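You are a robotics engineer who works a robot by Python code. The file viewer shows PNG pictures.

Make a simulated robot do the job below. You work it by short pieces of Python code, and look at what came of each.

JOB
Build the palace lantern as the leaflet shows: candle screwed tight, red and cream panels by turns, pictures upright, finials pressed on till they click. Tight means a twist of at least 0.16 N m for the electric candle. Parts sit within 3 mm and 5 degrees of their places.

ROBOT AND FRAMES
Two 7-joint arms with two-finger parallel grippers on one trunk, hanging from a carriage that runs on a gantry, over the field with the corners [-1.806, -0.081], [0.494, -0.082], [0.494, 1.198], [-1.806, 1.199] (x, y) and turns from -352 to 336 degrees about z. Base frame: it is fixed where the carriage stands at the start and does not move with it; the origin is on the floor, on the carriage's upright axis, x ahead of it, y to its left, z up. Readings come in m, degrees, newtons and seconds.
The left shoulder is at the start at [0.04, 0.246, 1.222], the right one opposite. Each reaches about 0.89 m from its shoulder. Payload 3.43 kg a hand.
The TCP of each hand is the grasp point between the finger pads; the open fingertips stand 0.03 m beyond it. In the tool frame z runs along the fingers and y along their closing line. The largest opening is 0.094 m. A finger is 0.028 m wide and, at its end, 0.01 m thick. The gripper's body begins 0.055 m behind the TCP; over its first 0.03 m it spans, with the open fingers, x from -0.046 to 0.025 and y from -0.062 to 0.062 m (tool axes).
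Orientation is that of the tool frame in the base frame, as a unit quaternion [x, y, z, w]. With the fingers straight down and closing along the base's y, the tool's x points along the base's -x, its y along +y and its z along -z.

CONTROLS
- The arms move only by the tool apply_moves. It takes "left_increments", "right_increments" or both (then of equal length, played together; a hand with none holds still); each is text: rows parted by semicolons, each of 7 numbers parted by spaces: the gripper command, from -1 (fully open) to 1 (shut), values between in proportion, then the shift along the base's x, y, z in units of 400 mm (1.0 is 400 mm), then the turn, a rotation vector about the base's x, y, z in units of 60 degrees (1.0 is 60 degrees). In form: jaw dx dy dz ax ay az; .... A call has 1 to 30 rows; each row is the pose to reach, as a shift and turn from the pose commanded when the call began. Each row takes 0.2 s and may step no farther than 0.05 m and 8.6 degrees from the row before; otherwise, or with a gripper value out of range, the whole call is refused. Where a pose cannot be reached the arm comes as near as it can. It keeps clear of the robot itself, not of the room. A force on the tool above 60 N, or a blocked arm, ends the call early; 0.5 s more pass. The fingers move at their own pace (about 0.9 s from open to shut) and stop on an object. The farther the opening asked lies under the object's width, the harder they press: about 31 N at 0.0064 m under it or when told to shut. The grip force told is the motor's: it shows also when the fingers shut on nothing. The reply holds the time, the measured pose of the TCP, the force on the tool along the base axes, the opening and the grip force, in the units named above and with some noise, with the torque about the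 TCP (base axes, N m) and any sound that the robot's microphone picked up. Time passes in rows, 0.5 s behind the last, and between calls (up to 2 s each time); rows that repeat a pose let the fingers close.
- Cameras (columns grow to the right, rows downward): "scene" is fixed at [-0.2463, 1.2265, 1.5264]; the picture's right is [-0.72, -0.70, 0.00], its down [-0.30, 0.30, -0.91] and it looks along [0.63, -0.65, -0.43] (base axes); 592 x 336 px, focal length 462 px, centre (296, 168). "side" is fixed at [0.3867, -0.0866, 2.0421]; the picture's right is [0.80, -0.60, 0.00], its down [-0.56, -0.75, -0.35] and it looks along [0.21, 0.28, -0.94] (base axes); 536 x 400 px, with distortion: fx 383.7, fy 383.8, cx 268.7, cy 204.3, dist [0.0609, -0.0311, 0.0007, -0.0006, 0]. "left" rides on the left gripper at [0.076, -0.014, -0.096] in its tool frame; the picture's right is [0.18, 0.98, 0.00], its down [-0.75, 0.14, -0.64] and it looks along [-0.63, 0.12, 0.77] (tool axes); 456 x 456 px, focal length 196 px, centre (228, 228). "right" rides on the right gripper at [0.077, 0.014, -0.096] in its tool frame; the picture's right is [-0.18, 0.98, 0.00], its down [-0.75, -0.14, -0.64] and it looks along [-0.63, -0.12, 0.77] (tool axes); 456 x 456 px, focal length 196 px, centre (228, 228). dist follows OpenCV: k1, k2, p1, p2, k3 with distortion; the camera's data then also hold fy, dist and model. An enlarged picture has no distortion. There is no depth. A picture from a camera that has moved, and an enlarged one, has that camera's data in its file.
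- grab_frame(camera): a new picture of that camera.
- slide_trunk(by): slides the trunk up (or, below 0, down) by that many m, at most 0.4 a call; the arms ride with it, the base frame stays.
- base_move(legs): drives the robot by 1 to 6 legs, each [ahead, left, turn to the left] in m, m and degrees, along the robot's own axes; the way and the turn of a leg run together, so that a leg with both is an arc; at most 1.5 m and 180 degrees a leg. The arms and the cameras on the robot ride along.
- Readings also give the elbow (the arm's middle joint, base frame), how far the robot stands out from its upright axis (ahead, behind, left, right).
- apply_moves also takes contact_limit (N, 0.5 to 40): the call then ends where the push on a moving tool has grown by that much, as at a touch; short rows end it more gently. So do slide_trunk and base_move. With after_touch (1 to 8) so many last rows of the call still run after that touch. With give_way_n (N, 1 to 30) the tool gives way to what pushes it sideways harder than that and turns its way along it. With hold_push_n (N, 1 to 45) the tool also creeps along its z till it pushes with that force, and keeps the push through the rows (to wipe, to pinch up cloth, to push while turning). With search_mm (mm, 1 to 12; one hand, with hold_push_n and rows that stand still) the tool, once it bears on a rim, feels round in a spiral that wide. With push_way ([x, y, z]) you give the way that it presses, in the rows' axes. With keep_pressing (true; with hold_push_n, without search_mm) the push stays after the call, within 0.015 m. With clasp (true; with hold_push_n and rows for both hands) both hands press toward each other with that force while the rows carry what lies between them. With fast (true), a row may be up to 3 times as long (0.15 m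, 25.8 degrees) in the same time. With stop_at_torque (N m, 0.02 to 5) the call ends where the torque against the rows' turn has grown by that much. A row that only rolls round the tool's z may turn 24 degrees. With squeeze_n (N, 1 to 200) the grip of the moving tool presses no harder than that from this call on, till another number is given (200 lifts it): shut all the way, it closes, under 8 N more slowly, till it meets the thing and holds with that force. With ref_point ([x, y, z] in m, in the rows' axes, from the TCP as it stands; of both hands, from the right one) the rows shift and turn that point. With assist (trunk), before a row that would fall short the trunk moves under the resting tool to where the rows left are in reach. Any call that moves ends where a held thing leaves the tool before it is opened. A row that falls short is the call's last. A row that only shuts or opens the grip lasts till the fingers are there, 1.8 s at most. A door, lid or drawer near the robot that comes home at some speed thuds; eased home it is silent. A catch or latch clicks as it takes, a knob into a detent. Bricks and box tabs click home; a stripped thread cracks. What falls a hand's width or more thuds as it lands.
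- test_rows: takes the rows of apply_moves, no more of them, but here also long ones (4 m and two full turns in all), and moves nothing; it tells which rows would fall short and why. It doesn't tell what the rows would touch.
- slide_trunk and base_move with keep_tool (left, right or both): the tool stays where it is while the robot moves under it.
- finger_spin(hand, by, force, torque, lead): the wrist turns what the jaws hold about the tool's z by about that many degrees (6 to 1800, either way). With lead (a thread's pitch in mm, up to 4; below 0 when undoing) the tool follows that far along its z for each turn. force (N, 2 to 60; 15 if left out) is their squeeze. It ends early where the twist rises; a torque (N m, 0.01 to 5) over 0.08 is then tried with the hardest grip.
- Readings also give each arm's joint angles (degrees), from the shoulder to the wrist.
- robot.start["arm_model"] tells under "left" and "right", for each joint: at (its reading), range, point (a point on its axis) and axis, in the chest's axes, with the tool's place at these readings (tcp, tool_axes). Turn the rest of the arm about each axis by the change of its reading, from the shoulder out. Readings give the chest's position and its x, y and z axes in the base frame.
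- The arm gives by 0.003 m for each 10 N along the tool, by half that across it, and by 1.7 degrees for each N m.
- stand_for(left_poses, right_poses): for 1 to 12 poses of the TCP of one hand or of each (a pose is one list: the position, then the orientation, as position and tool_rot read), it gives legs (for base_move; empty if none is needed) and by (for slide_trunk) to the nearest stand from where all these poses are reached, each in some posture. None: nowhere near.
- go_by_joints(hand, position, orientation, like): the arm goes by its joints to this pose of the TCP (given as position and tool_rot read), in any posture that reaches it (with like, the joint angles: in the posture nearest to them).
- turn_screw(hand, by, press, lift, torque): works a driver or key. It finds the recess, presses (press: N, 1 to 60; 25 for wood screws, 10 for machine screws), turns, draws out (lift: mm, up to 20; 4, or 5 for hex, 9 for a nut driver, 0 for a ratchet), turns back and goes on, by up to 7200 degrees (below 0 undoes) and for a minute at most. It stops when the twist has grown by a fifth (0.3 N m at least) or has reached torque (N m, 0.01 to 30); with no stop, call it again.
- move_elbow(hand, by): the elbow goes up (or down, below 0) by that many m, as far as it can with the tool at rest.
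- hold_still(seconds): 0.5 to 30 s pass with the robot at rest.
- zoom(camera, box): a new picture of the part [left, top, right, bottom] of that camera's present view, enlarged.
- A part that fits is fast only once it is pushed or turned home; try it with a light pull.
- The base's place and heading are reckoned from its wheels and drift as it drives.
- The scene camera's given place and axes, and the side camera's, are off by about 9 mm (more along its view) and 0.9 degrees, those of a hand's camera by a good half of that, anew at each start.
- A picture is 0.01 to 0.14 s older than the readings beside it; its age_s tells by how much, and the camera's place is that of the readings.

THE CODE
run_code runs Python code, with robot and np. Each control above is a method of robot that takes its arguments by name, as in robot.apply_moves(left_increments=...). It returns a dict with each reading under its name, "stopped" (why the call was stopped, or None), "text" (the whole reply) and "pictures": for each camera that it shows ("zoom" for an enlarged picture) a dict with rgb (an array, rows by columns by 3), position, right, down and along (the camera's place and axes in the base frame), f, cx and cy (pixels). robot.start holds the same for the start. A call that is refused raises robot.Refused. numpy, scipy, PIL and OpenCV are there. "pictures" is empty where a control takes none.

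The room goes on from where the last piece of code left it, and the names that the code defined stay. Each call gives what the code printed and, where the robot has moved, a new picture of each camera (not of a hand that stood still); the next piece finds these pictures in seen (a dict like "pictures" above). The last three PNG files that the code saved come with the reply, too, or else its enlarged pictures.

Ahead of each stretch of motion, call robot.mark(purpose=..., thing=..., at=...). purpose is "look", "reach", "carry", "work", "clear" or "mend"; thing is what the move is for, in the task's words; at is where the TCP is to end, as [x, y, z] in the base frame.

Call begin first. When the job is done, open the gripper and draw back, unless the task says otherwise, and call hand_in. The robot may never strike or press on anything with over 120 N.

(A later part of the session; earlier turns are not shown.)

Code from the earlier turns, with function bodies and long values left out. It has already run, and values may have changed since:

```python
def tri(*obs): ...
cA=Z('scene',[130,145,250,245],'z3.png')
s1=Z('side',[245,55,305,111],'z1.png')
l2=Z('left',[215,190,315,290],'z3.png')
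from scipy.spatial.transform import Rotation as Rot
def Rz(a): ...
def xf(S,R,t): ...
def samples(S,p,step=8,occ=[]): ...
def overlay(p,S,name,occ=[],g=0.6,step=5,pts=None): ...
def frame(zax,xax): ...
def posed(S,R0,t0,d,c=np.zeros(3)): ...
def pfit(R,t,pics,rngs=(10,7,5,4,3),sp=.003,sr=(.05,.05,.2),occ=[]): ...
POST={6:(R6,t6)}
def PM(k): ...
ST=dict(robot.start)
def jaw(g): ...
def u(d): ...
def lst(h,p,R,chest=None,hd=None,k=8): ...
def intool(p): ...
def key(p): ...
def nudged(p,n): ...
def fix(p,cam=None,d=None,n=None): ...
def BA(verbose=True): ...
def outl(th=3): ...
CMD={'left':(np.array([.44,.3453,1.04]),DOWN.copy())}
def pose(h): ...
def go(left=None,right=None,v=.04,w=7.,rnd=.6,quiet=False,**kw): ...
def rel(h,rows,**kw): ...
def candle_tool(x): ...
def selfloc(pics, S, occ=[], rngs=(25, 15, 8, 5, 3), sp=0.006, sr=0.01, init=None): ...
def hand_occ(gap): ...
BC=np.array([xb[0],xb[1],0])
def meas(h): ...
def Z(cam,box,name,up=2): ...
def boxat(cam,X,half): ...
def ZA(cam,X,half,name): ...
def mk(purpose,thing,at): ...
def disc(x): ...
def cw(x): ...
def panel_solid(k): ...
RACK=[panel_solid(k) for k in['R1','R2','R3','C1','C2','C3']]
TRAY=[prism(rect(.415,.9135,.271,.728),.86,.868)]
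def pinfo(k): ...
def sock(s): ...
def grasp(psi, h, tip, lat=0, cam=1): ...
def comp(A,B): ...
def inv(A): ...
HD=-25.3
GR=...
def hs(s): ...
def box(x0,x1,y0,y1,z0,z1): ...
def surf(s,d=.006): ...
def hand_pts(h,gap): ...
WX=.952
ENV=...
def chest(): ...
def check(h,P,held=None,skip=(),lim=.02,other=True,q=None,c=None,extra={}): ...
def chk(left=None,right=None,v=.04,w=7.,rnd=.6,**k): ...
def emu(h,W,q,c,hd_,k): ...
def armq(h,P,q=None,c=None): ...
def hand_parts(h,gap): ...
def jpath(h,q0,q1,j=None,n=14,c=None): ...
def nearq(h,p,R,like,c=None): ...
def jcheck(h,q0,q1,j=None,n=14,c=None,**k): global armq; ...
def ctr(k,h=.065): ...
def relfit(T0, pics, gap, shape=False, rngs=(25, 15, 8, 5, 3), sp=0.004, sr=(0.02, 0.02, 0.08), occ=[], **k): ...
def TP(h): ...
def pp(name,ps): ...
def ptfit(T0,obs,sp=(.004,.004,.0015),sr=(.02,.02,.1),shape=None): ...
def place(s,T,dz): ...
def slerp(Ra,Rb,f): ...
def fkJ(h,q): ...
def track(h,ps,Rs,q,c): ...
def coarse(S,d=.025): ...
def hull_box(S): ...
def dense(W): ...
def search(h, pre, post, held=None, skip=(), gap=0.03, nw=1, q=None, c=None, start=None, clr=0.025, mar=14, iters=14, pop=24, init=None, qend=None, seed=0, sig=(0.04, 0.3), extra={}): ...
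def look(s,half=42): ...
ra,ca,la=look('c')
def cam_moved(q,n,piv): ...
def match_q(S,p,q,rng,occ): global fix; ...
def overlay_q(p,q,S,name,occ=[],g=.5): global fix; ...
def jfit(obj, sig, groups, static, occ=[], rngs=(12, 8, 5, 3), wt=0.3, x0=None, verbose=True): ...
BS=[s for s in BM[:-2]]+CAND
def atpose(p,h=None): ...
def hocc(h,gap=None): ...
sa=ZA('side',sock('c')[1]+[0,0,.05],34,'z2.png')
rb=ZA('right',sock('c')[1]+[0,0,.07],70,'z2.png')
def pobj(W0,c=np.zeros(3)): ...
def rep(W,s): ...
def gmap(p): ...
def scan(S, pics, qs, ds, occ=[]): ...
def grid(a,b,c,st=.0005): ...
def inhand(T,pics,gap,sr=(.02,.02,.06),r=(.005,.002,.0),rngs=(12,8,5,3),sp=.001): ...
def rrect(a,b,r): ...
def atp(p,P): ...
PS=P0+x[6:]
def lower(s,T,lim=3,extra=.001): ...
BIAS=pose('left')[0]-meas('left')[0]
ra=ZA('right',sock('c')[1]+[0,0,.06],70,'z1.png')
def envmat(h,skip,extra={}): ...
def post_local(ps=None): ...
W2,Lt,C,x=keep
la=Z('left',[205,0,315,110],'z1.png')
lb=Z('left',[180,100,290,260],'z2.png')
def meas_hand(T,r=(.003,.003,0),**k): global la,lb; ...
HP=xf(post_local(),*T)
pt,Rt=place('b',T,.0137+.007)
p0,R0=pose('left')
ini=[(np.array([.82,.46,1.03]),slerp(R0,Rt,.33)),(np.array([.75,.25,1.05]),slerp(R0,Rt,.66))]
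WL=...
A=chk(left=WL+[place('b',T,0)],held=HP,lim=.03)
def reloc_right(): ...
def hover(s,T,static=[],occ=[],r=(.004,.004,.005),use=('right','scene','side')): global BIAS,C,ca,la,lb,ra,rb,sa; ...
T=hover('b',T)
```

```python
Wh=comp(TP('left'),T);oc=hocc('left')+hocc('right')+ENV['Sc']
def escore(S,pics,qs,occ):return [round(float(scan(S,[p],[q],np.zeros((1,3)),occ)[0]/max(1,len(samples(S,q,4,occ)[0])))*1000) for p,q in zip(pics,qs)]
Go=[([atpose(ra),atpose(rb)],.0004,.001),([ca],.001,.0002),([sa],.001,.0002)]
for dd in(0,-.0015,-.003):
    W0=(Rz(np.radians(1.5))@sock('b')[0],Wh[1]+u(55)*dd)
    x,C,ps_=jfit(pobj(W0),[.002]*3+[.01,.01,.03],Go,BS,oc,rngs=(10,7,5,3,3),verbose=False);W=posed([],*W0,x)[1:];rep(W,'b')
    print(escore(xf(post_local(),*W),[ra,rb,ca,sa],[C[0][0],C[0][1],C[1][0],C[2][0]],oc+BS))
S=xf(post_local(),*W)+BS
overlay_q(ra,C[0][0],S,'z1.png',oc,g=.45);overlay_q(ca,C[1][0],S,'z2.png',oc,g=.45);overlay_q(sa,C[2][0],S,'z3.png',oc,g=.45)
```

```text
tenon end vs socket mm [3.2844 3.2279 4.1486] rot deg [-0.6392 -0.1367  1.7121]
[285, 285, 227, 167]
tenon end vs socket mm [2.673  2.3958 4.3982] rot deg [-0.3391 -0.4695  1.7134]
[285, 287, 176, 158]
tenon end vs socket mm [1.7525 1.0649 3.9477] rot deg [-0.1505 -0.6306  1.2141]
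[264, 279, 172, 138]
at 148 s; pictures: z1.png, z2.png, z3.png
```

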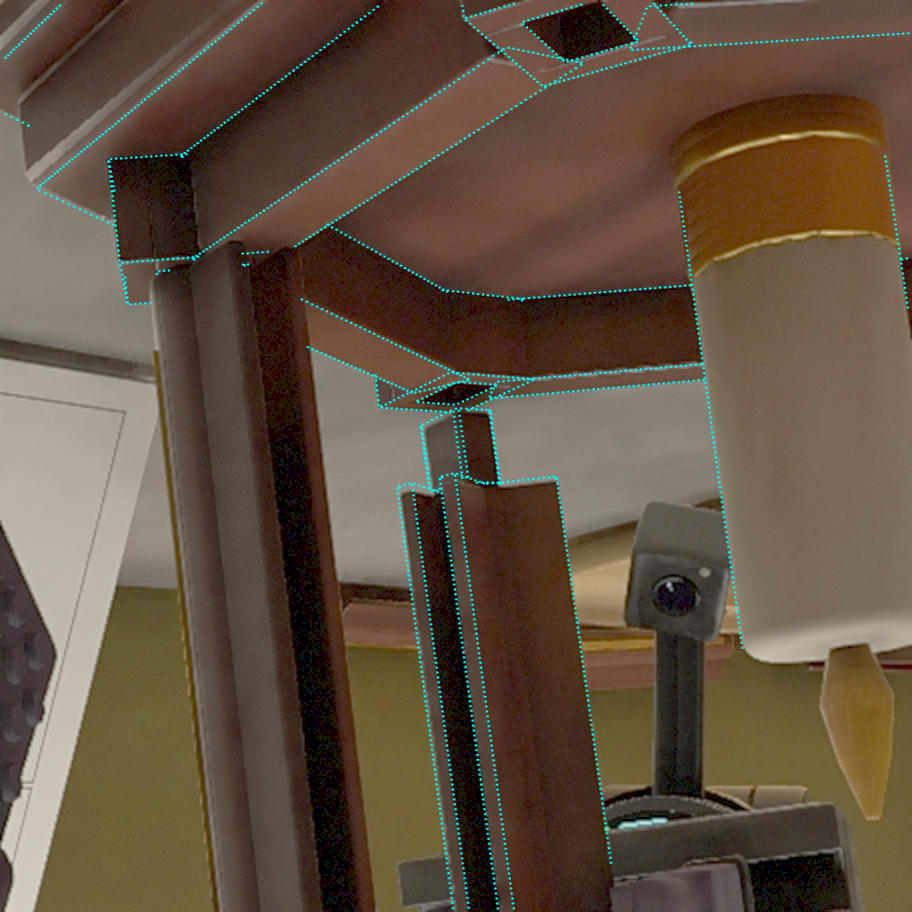

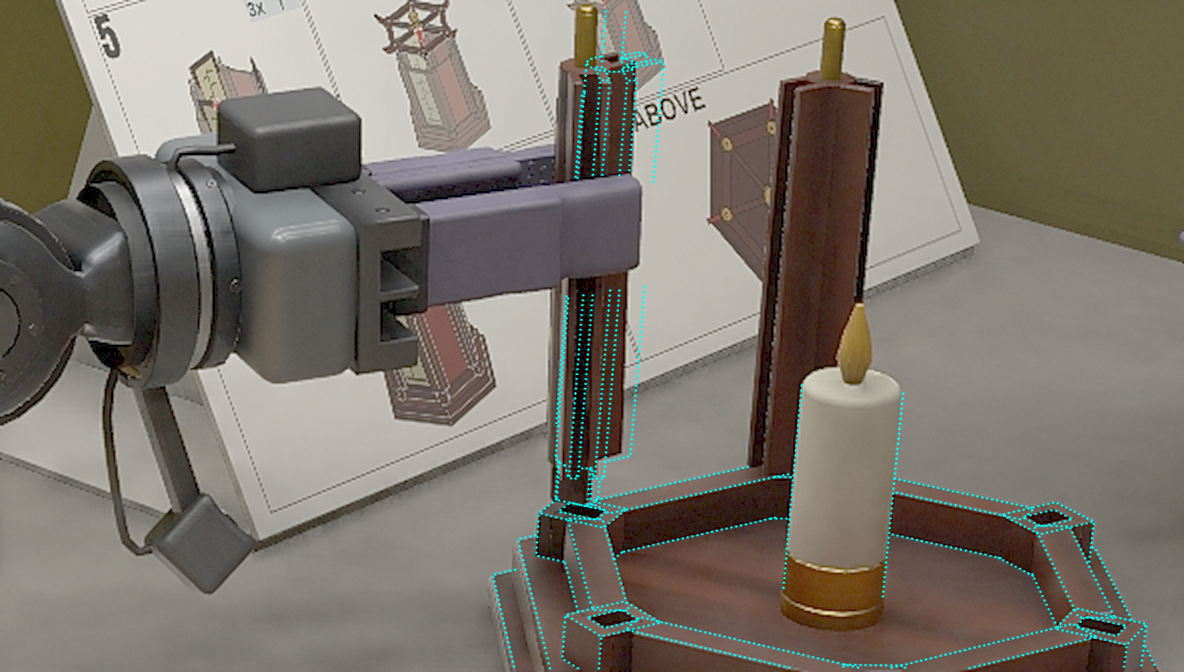

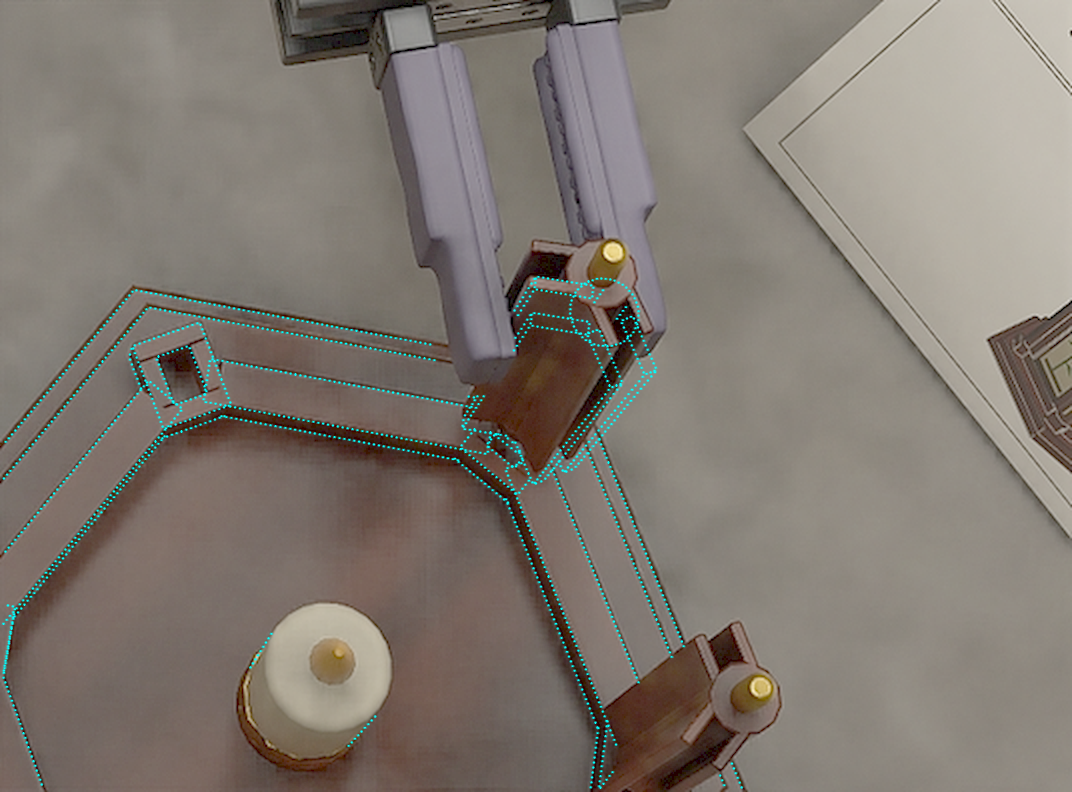

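```python
tip=tri((C[2][0],612,251),(C[1][0],588,8));print(tip)
foot=Wh[1]-Wh[0][:,2]*PS[7];ax=tip[0]-foot;print(np.linalg.norm(ax))
R0=frame(ax,Wh[0][:,0]);W0=(R0,foot+R0[:,2]*PS[7])
x,C,ps_=jfit(pobj(W0),[.002]*3+[.01,.01,.03],Go,BS,oc,rngs=(8,5,3,3));W=posed([],*W0,x)[1:];rep(W,'b')
print(escore(xf(post_local(),*W),[ra,rb,ca,sa],[C[0][0],C[0][1],C[1][0],C[2][0]],oc+BS))
S=xf(post_local(),*W)+BS
overlay_q(ca,C[1][0],S,'z2.png',oc,g=.45);overlay_q(sa,C[2][0],S,'z3.png',oc,g=.45);overlay(atpose(la),S,'z1.png',g=.45)
print(inv(comp(inv(TP('left')),W))[1])
```

```text
(array([ 0.6436, -0.0093,  1.0647]), [0.4, 0.4])
0.16332852288964514
right/o n353 m1.0 right/s n648 m0.9 right/o n288 m0.7 right/s n510 m0.7 scene/o n344 m0.6 scene/s n594 m0.7 side/o n224 m1.1 side/s n664 m0.6
  sd [0.1032 0.1282 0.1129 1.1568 1.1572 4.5909]
tenon end vs socket mm [2.8612 2.8416 4.0261] rot deg [-2.1687  1.0025  2.4819]
[287, 284, 280, 258]
[0.011  0.0185 0.0846]
at 148 s; pictures: z2.png, z3.png, z1.png
```

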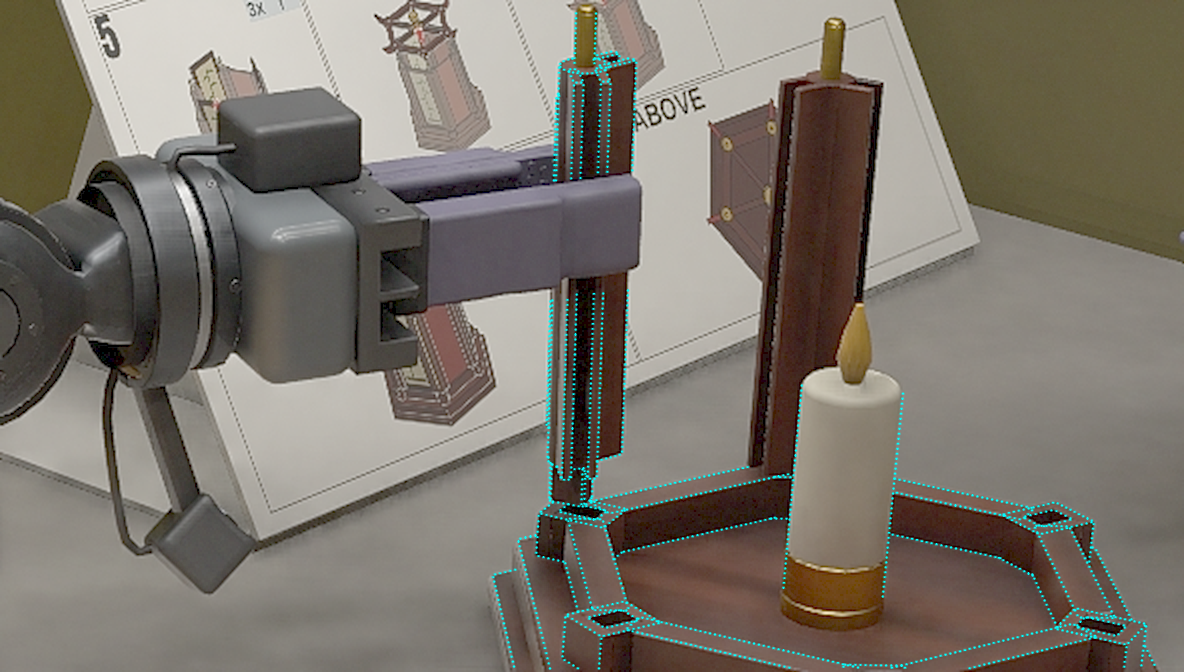

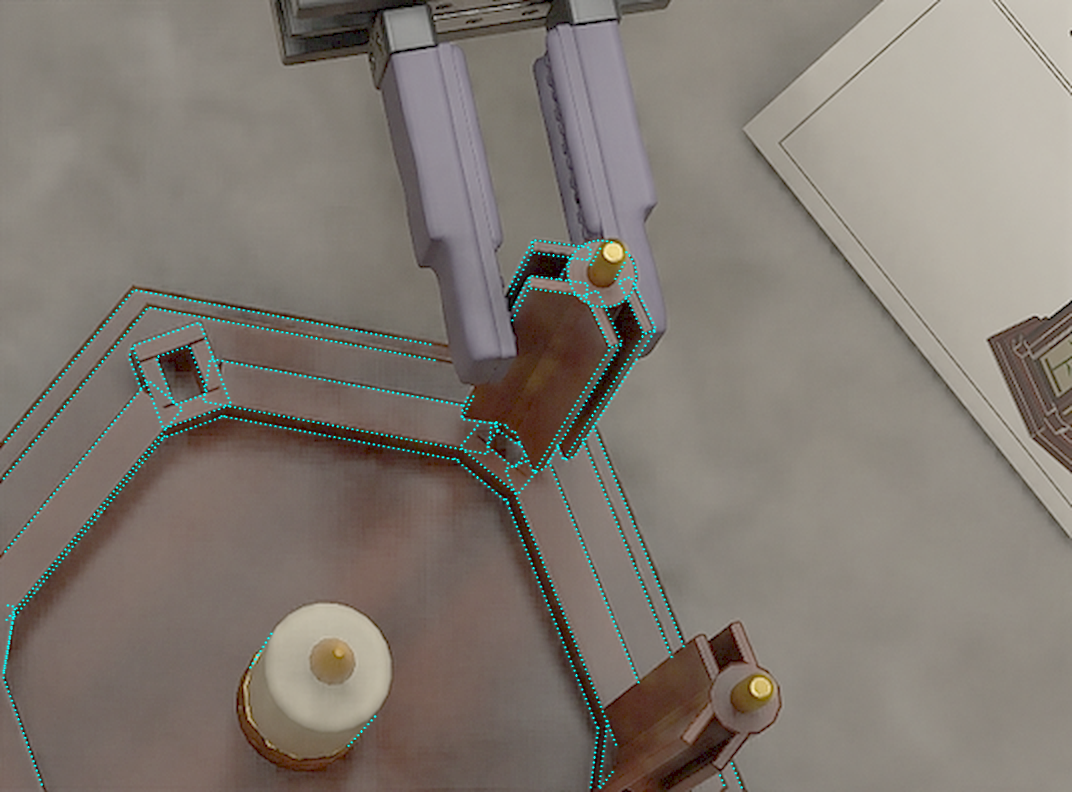

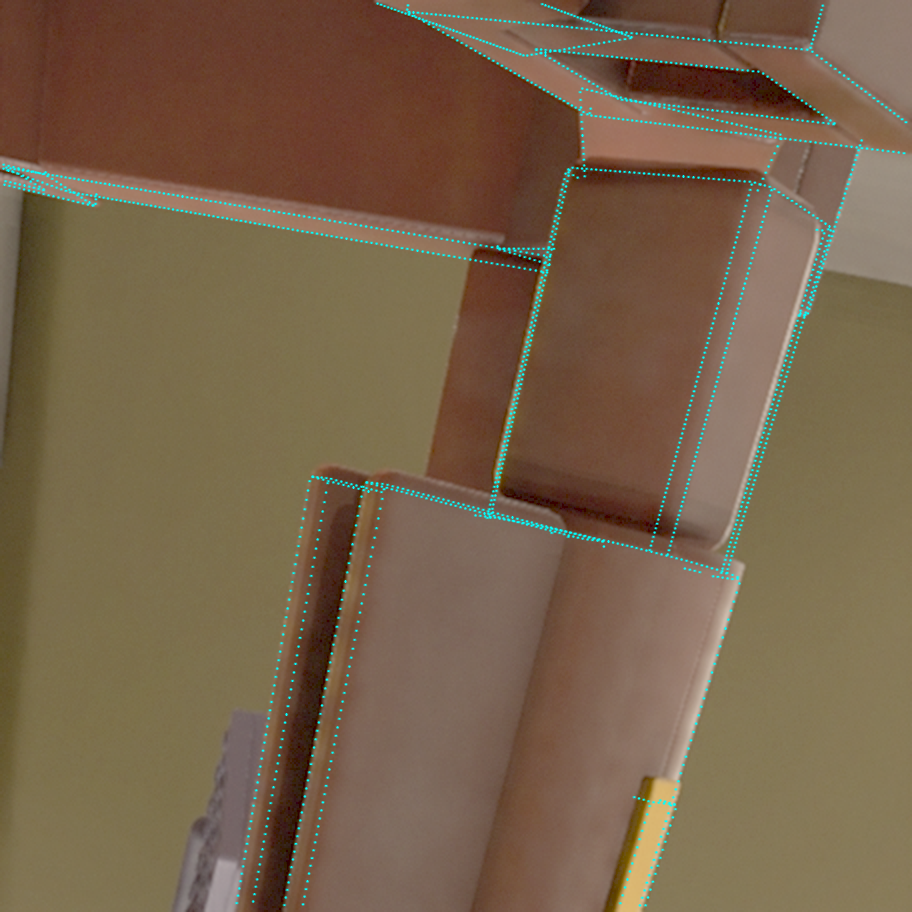

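```python
T=comp(inv(TP('left')),(W[0],W[1]-[0,0,.0004]))
def lower(s,T,lim=3,extra=.0015):
    p,R=place(s,T,0);p0,R0=pose('left');w=Rot.from_matrix(R@R0.T).as_rotvec(degrees=True);d=p-p0;print('corr',d*1000,w)
    zs=[PS[7]+.002]*3+list(np.linspace(PS[7]-.001,-extra,5))
    r=rel('left',[(None,[d[0],d[1],d[2]+z],w) for z in zs],contact_limit=lim);e=meas('left')[0]+BIAS-p;print('above seat (reading) mm',e*1000)
    if r['stopped']:CMD['left']=(p+[0,0,e[2] if e[2]>.002 else 0],R)
    return r
def seat_pics(s):
    global ra,ca
    S=xf(post_local(),*sock(s));oc=BS+hocc('left')+hocc('right')+sum([ENV[k] for k in ENV if k[0]=='S' and k!='S'+s],[])
    ra=ZA('right',sock(s)[1]+[0,0,.012],42,'z1.png');overlay(atpose(ra),S,'z1.png',occ=oc,g=.45)
    ca=ZA('scene',sock(s)[1]+[0,0,.07],30,'z2.png');overlay(ca,S,'z2.png',occ=oc,g=.45)
r=lower('b',T);seat_pics('b')
```

```text
corr [ -3.6047  -6.8545 -16.2665] [ 2.1687 -1.0025 -2.4819]
STOPPED stopped in row 8 (left hand): the force on the tool changed by as much as was asked; the commanded pose now lies on the row's line, as far along as the tool got
left [0.6451 0.0005 0.9855] F [-0.9, 0.6, 0.1] T [0.01, 0.06, 0.01] gap 0.0235 g 30.8 q [23.5, 26.1, -51.0, 58.9, -63.9, 46.3, -10.3] el [0.6119, 0.3729, 1.202]
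  | left joints allow a turn about the tool's z of: [260.0, -190.0]
  | stopped in row 8 (left hand): the force on the tool changed by as much as was asked; the commanded pose now lies on the row's line, as far along as the tool got
above seat (reading) mm [ 0.1047 -0.0455 -0.3335]
at 151 s; pictures: scene, left, side, z1.png, z2.png
```

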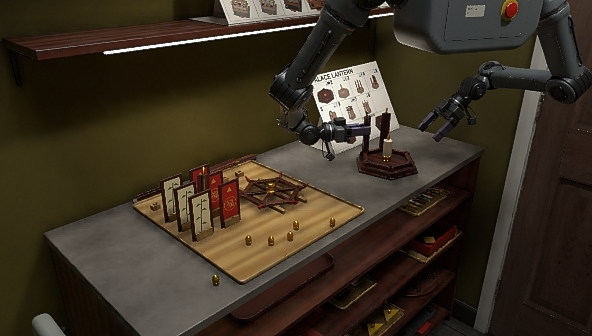

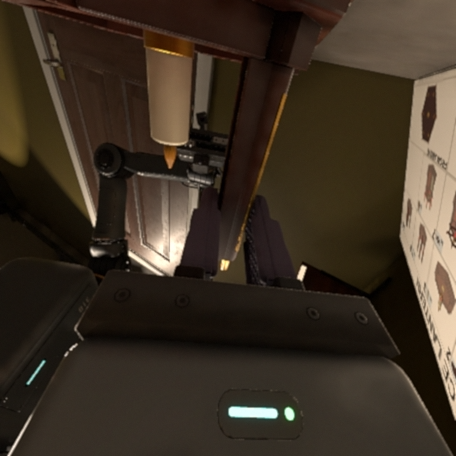

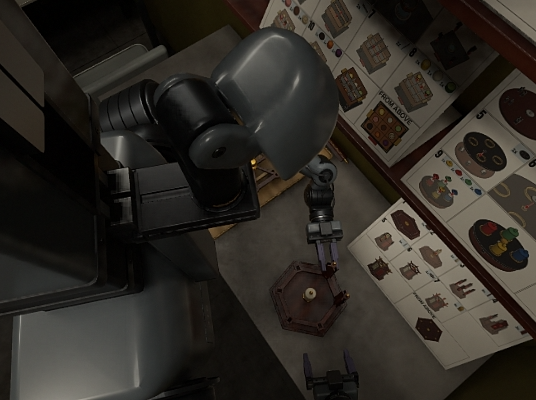

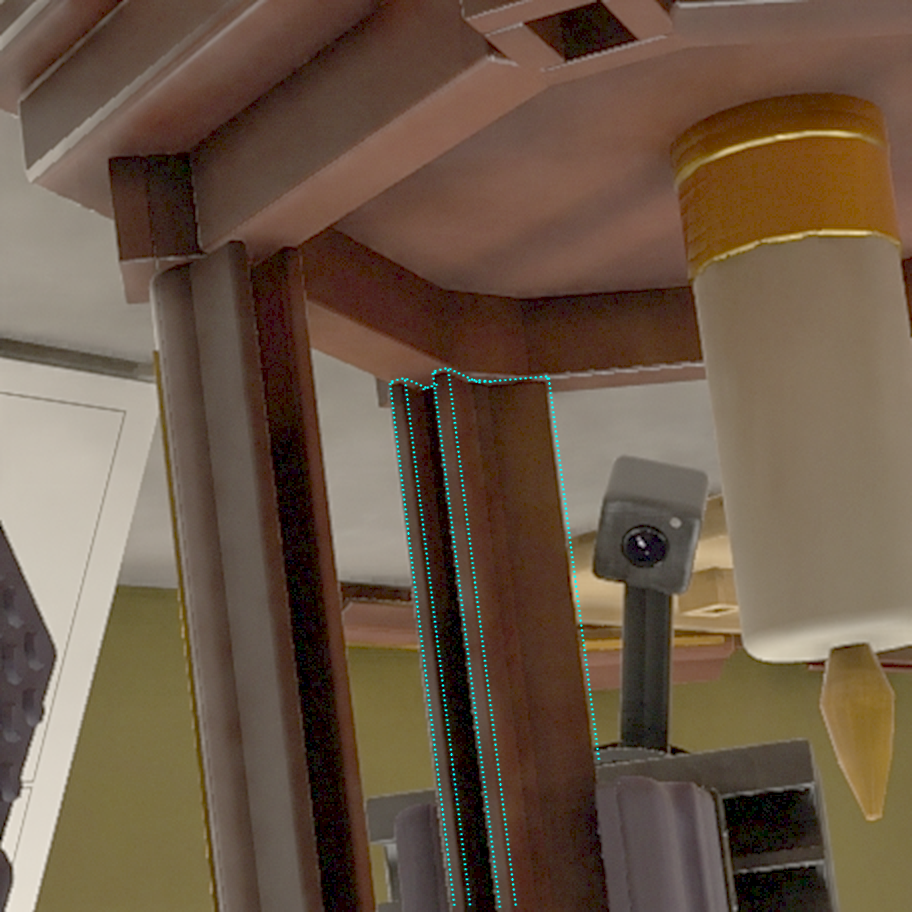

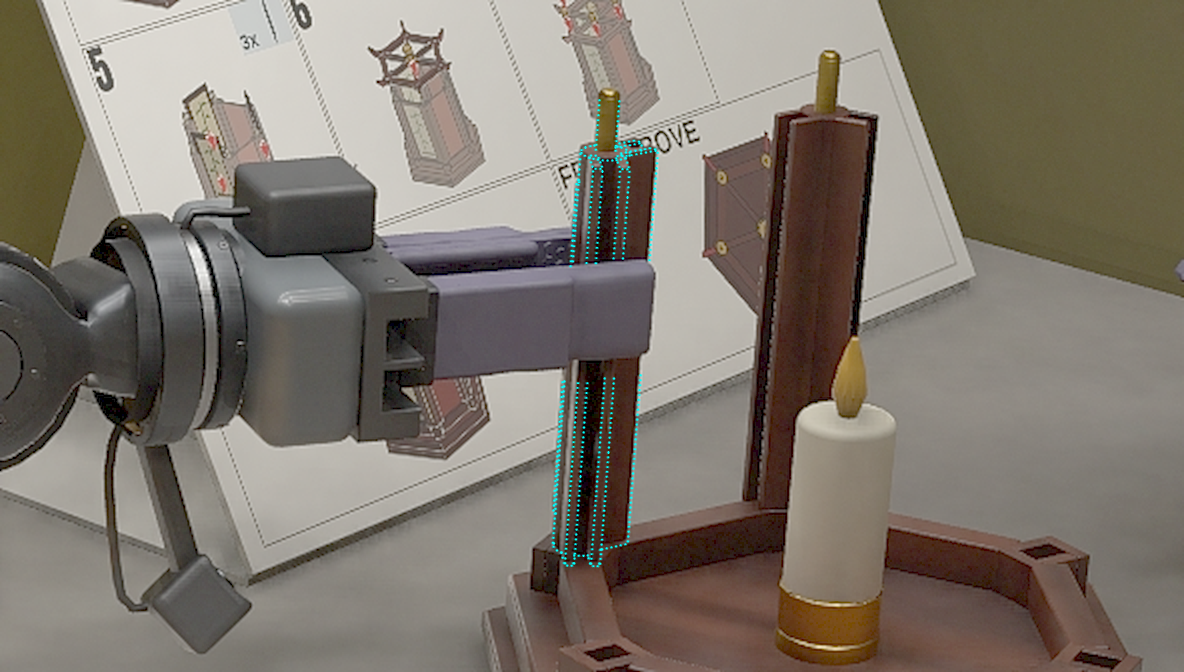

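```python
mk('work','post 2 (press home, light pull)',place('b',T,0)[0])
ps0=pose('left')
r=rel('left',[(None,)]*8,hold_push_n=20,push_way=[0,0,-1])
F=r['left_contact_force'][2];up=F*.0003+.003
r=rel('left',[(None,[0,0,up*f]) for f in(.4,.75,1,1,1,1)])
print((meas('left')[0]+BIAS-ps0[0])*1000);seat_pics('b')
```

```text
left [ 0.6465 -0.0001  0.9838] F [-1.9, 3.8, 18.7] T [-0.27, 0.33, -0.05] gap 0.0235 g 31.0 q [24.6, 25.3, -52.7, 56.6, -64.3, 48.8, -11.7] el [0.6143, 0.3671, 1.2007]
  | left joints allow a turn about the tool's z of: [260.0, -200.0]
left [ 0.645  -0.0004  0.9858] F [-0.1, -1.7, -2.1] T [-0.13, 0.03, -0.03] gap 0.0235 g 31.0 q [23.4, 26.1, -51.0, 59.0, -63.8, 46.5, -10.5] el [0.6094, 0.3767, 1.1986]
  | left joints allow a turn about the tool's z of: [260.0, -190.0]
[ 0.0047 -0.9455 -0.0335]
at 154 s; pictures: scene, left, side, z1.png, z2.png
```

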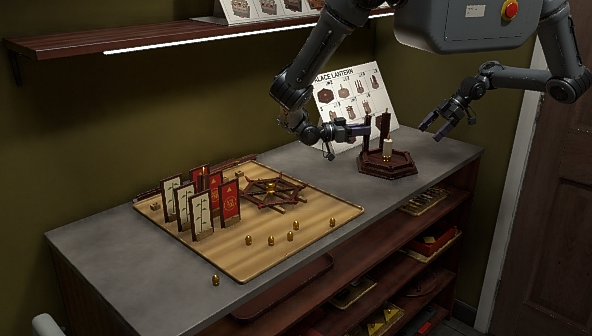

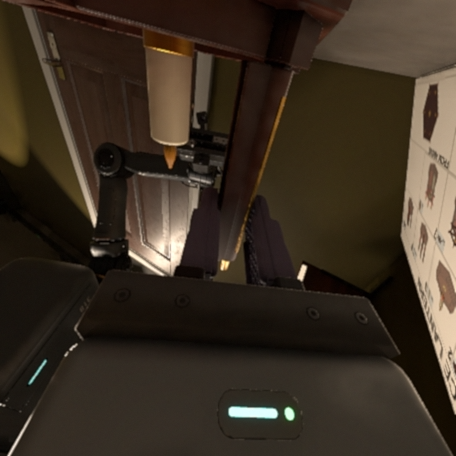

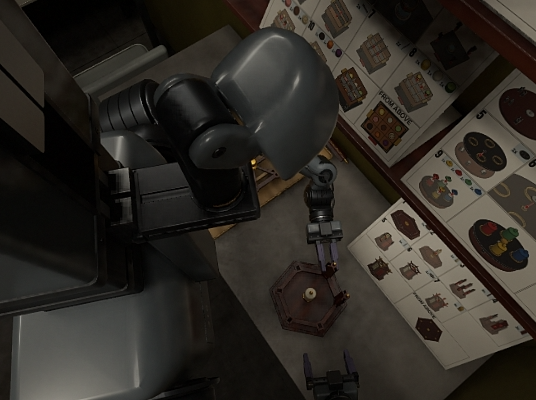

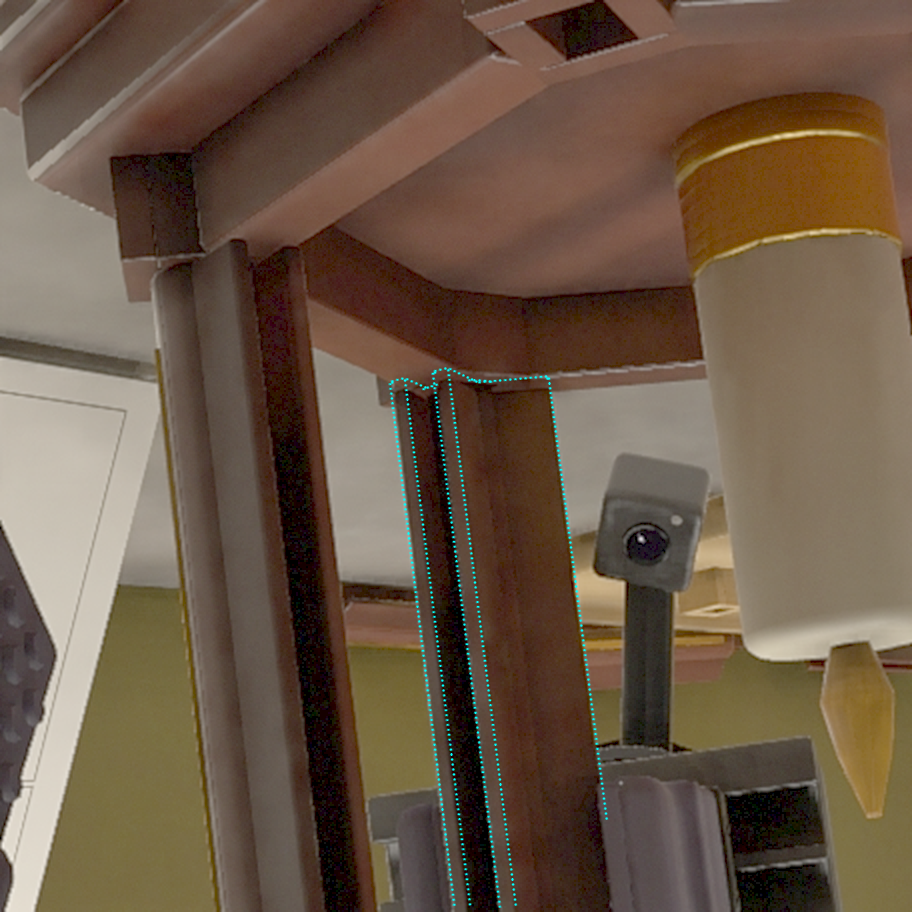

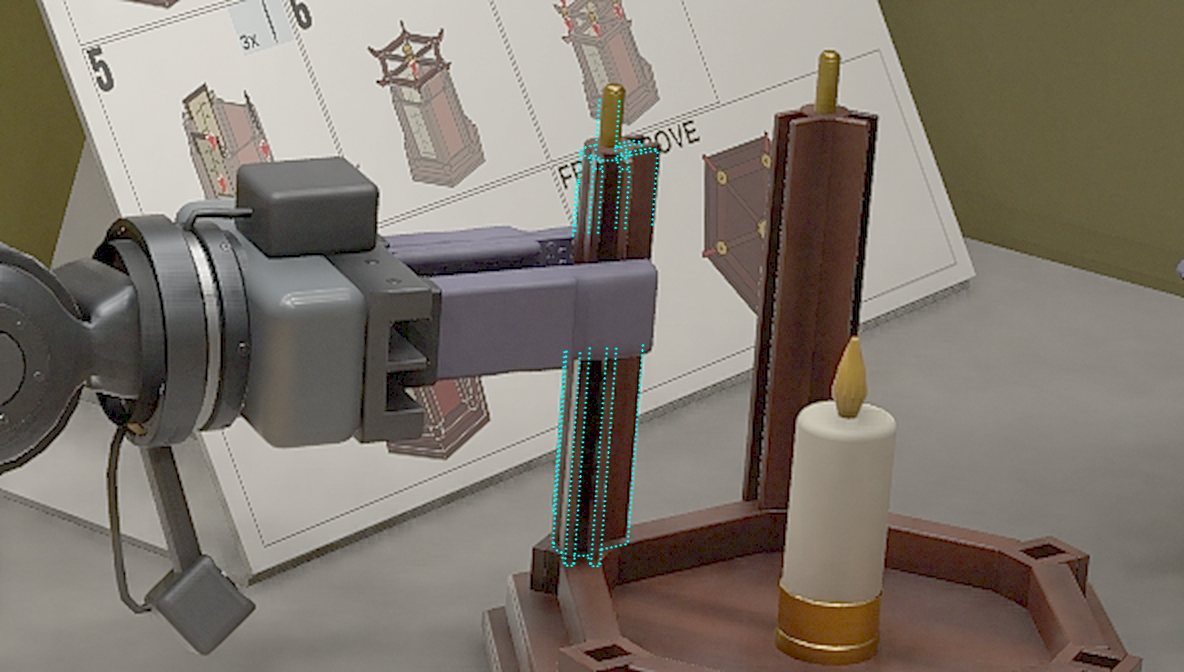

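```python
def release(h,gap,dz=0,back=.035,up=.02,gap2=None):
    b=-pose(h)[1][:,2];z=np.array([0,0,dz])
    return rel(h,([(None,z)] if dz else[])+[(jaw(gap),z),(None,z),(None,z),(None,b*.006+z),(None,b*back*.55+z+[0,0,up*.35]),(jaw(gap2 or gap),b*back+z+[0,0,up])])
mk('clear','post 2',pose('left')[0]-pose('left')[1][:,2]*.04+[0,0,.02])
CMD['left']=(ps0[0]+[0,0,.001],ps0[1])
release('left',.036,dz=-.0018,back=.04);ENV['Sb']=xf(post_local(),*sock('b'))
POST[3]=pfit(*POST[3],[s1,cA,l2],occ=RACK+TRAY+PM(2),rngs=(6,4,3),sp=.0006,sr=(.01,.01,.03));pinfo(3);ENV['P3']=PM(3)
R3=POST[3][0];d=R3.T@np.array([-np.sin(np.radians(27)),0,np.cos(np.radians(27))]);psi3=np.degrees(np.arctan2(d[1],d[0]));print(psi3)
GR[3]=grasp(psi3,.088,.0068,lat=-.0016,cam=-1);Rg,tg=comp(POST[3],GR[3]);pre=tg-Rg[:,2]*.035;print(tg,pre)
WL=search('left',[],[(pre-Rg[:,2]*.025,Rg),(pre,Rg)],gap=.024,nw=2,iters=20,pop=30,sig=(.05,.4),clr=.03)
for p,R in WL:print(p.round(3),R[:,2].round(2),R[:,0].round(2))
WL=[(p,R,jaw(.022)) for p,R in WL]
A=chk(left=WL+[(tg,Rg)],lim=.03);seat_pics('b')
```

```text
left [0.6655 0.0365 1.004 ] F [0.7, -0.4, 0.2] T [0.01, -0.02, 0.03] gap 0.0353 g 0.0 q [22.8, 31.4, -48.8, 63.1, -66.3, 47.9, -9.7] el [0.6136, 0.4031, 1.2096]
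  | left joints allow a turn about the tool's z of: [260.0, -190.0]
n [503, 151, 249] med [0.95, 0.57, 0.89]
3 foot [0.93   0.7137 0.866 ] tip [0.9317 0.5511 0.8674] out [-0.6458 -0.0129 -0.7634] fins [ 0.9841  0.0088 -0.1776] [-0.3383  0.0041  0.941 ]
-112.76881221044935
[0.9158 0.6122 0.9004] [0.8999 0.6123 0.9316]
cost 33.8 rows 24 len 0.70 clear 30 arm 29 margin 19 err 0.004 [-18.  57.   6.  64. -36. -14. -21.]
[0.779 0.237 1.073] [ 0.03 -0.97  0.23] [ 0.17 -0.22 -0.96]
[0.869 0.421 1.081] [ 0.76 -0.58 -0.31] [ 0.35  0.76 -0.55]
[0.889 0.612 0.954] [ 0.45 -0.   -0.89] [-0.01  1.   -0.01]
[0.9   0.612 0.932] [ 0.45 -0.   -0.89] [-0.01  1.   -0.01]
left n 28 ik err 0.0001 min margin 18 q end [ -6.  54.  -2.  52. -34. -11. -27.] el [0.55 0.57 1.28]
   clear: fing-rim -3.2@27, fing-tray 0.7@27, fing-wall 3.7@27, fing-table 4.0@27, fing-P3 4.1@27, body-wall 13.7@27, wrist-R3 22.7@27, wrist-C3 22.7@27, fing-holders 23.4@27, wrist-R2 24.3@9, fing-Sb 26.6@0, wrist-P1 29.8@27
at 156 s; pictures: scene, left, side, z1.png, z2.png
```

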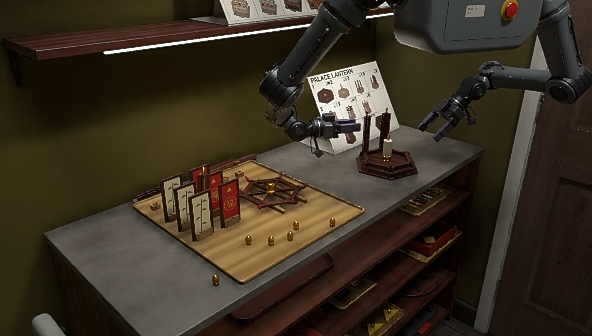

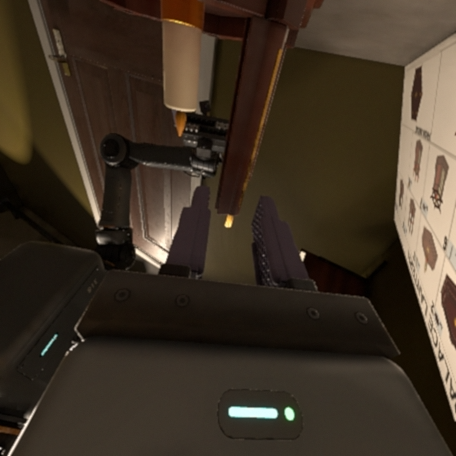

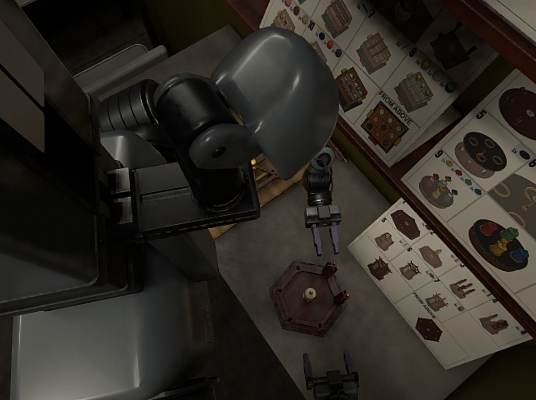

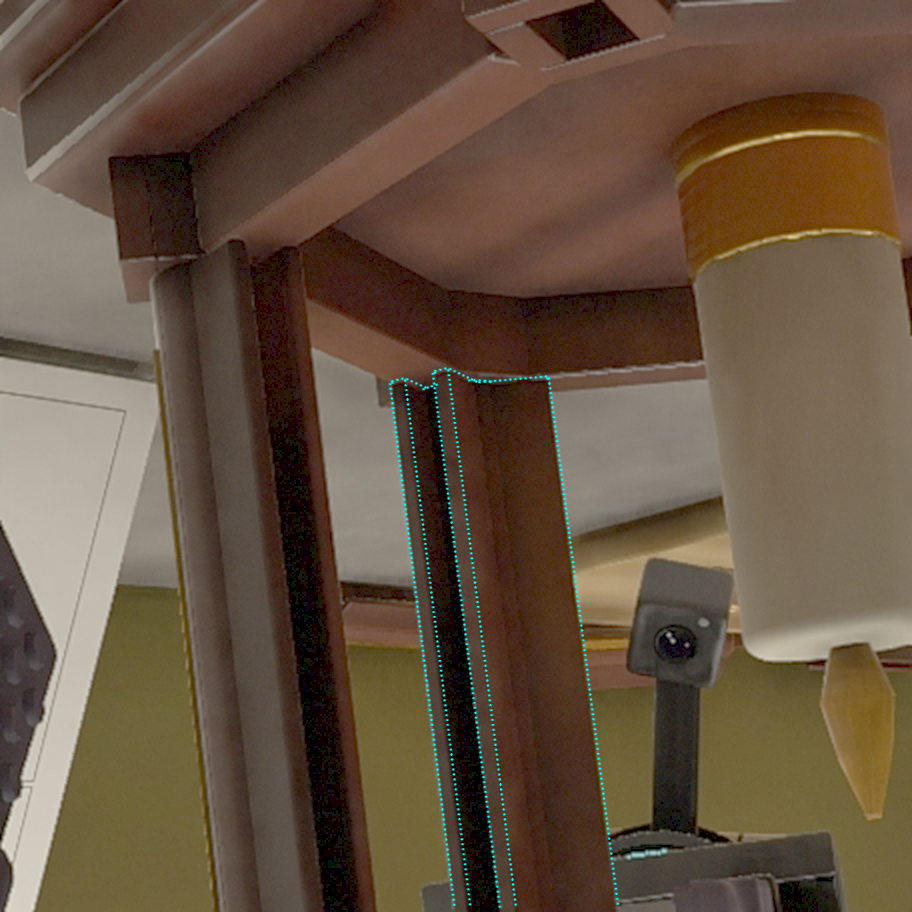

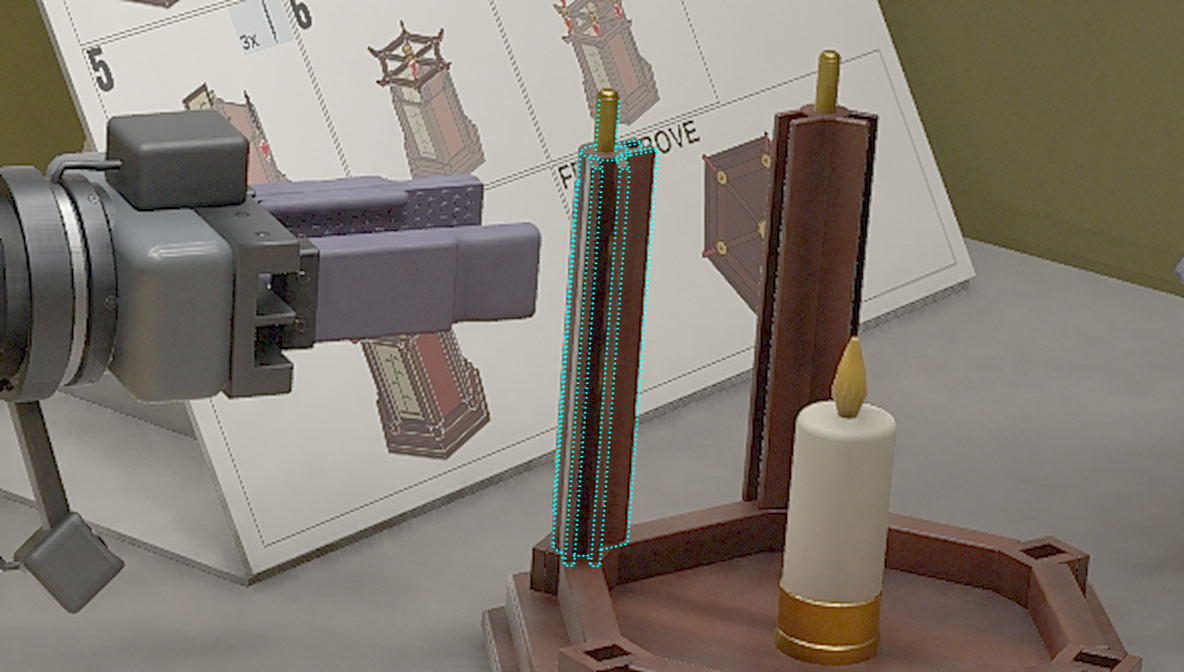

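```python
d=R3.T@np.array([-np.sin(np.radians(24)),0,np.cos(np.radians(24))]);psi3=np.degrees(np.arctan2(d[1],d[0]))
GR[3]=grasp(psi3,.088,.0068,lat=-.0008,cam=-1);Rg,tg=comp(POST[3],GR[3]);pre=tg-Rg[:,2]*.035
WL=WL[:2]+[(pre-Rg[:,2]*.025,Rg,jaw(.018)),(pre,Rg,jaw(.018))]
A=chk(left=WL+[(tg,Rg)],lim=.025)
mk('reach','post between tray and wall',tg)
go(left=WL)
la=Z('left',[205,0,315,110],'z1.png');lb=Z('left',[180,100,290,240],'z2.png')
def locate(k,pics,gap,fixedp,occ=[],sr=(.005,.01,.04),r=(.005,.004,0),static=[]):
    T0=comp(inv(TP('left')),POST[k]);I=[intool(p) for p in pics];ds=grid(*r,st=.0003)
    sc=scan(xf(post_local(),*T0),I,[fix(p) for p in I],ds,hand_occ(gap));d=TP('left')[0]@ds[sc.argmax()];print('scan',d*1000)
    L0=(pose('left')[0]-d,pose('left')[1]);c=np.array([0,0,.065])
    G=[([atp(p,L0) for p in pics],.0012,.003)]+[([p],.0003,.0001) for p in fixedp]
    x,C,ps_=jfit(pobj(POST[k],c),[.0007,.0007,.0003]+list(sr),G,static,occ+xf(hand_occ(gap),L0[1],L0[0]),rngs=(10,7,5,3))
    W=posed([],*POST[k],x,c)[1:];print('post',(W[1]-POST[k][1])*1000,Rot.from_matrix(POST[k][0].T@W[0]).as_rotvec(degrees=True),'tool',(ps_[0][0]-pose('left')[0])*1000,Rot.from_matrix(ps_[0][1]@pose('left')[1].T).as_rotvec(degrees=True),'vs reading',(ps_[0][0]-meas('left')[0])*1000)
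    for p,q,n in zip(pics,C[0],('z1.png','z2.png')):overlay_q(p,q,xf(post_local(),*W)+static,n,xf(hand_occ(gap),ps_[0][1],ps_[0][0]))
    return W,ps_[0]
W,Lt=locate(3,[la,lb],.018,[])
lw=Z('left',[120,0,400,280],'z3.png');overlay(atp(lw,Lt),ENV['holders']+ENV['rim']+[box(WX,WX+.01,.3,.9,.86,.95)],'z3.png',g=.6)
```

```text
left n 28 ik err 0.0001 min margin 18 q end [ -3.  55.  -5.  49. -38. -11. -26.] el [0.56 0.56 1.28]
   clear: fing-rim -2.1@27, fing-tray 2.3@27, fing-P3 3.0@27, fing-wall 5.5@27, fing-table 5.6@27, body-wall 8.9@27, wrist-R2 24.6@9, wrist-R3 24.6@9, fore-shelf 24.8@23
left [0.9031 0.6109 0.9365] F [-0.3, -0.1, 0.5] T [0.0, 0.0, -0.01] gap 0.0186 g 0.1 q [-14.0, 58.5, 3.3, 62.1, -40.3, -14.0, -19.2] el [0.5375, 0.5885, 1.3054]
  | left joints allow a turn about the tool's z of: [180.0, -360.0]
  left err mm [-1.2  0.2  4.2] deg [ 0.04  0.33 -0.19]
scan [-0.3726  0.6948 -0.1683]
left/o n484 m1.4 left/o n593 m1.2
  sd [0.6086 0.6069 0.2916 3.3263 3.0542 3.6145]
post [ 0.125   0.0211 -0.1372] [-0.2239 -0.1915  0.6677] tool [-0.9769 -0.7699  2.3032] [-0.0221  0.0132 -0.0624] vs reading [ 0.2242 -0.9575 -1.9092]
at 162 s; pictures: scene, left, side, z1.png, z2.png, z3.png
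```

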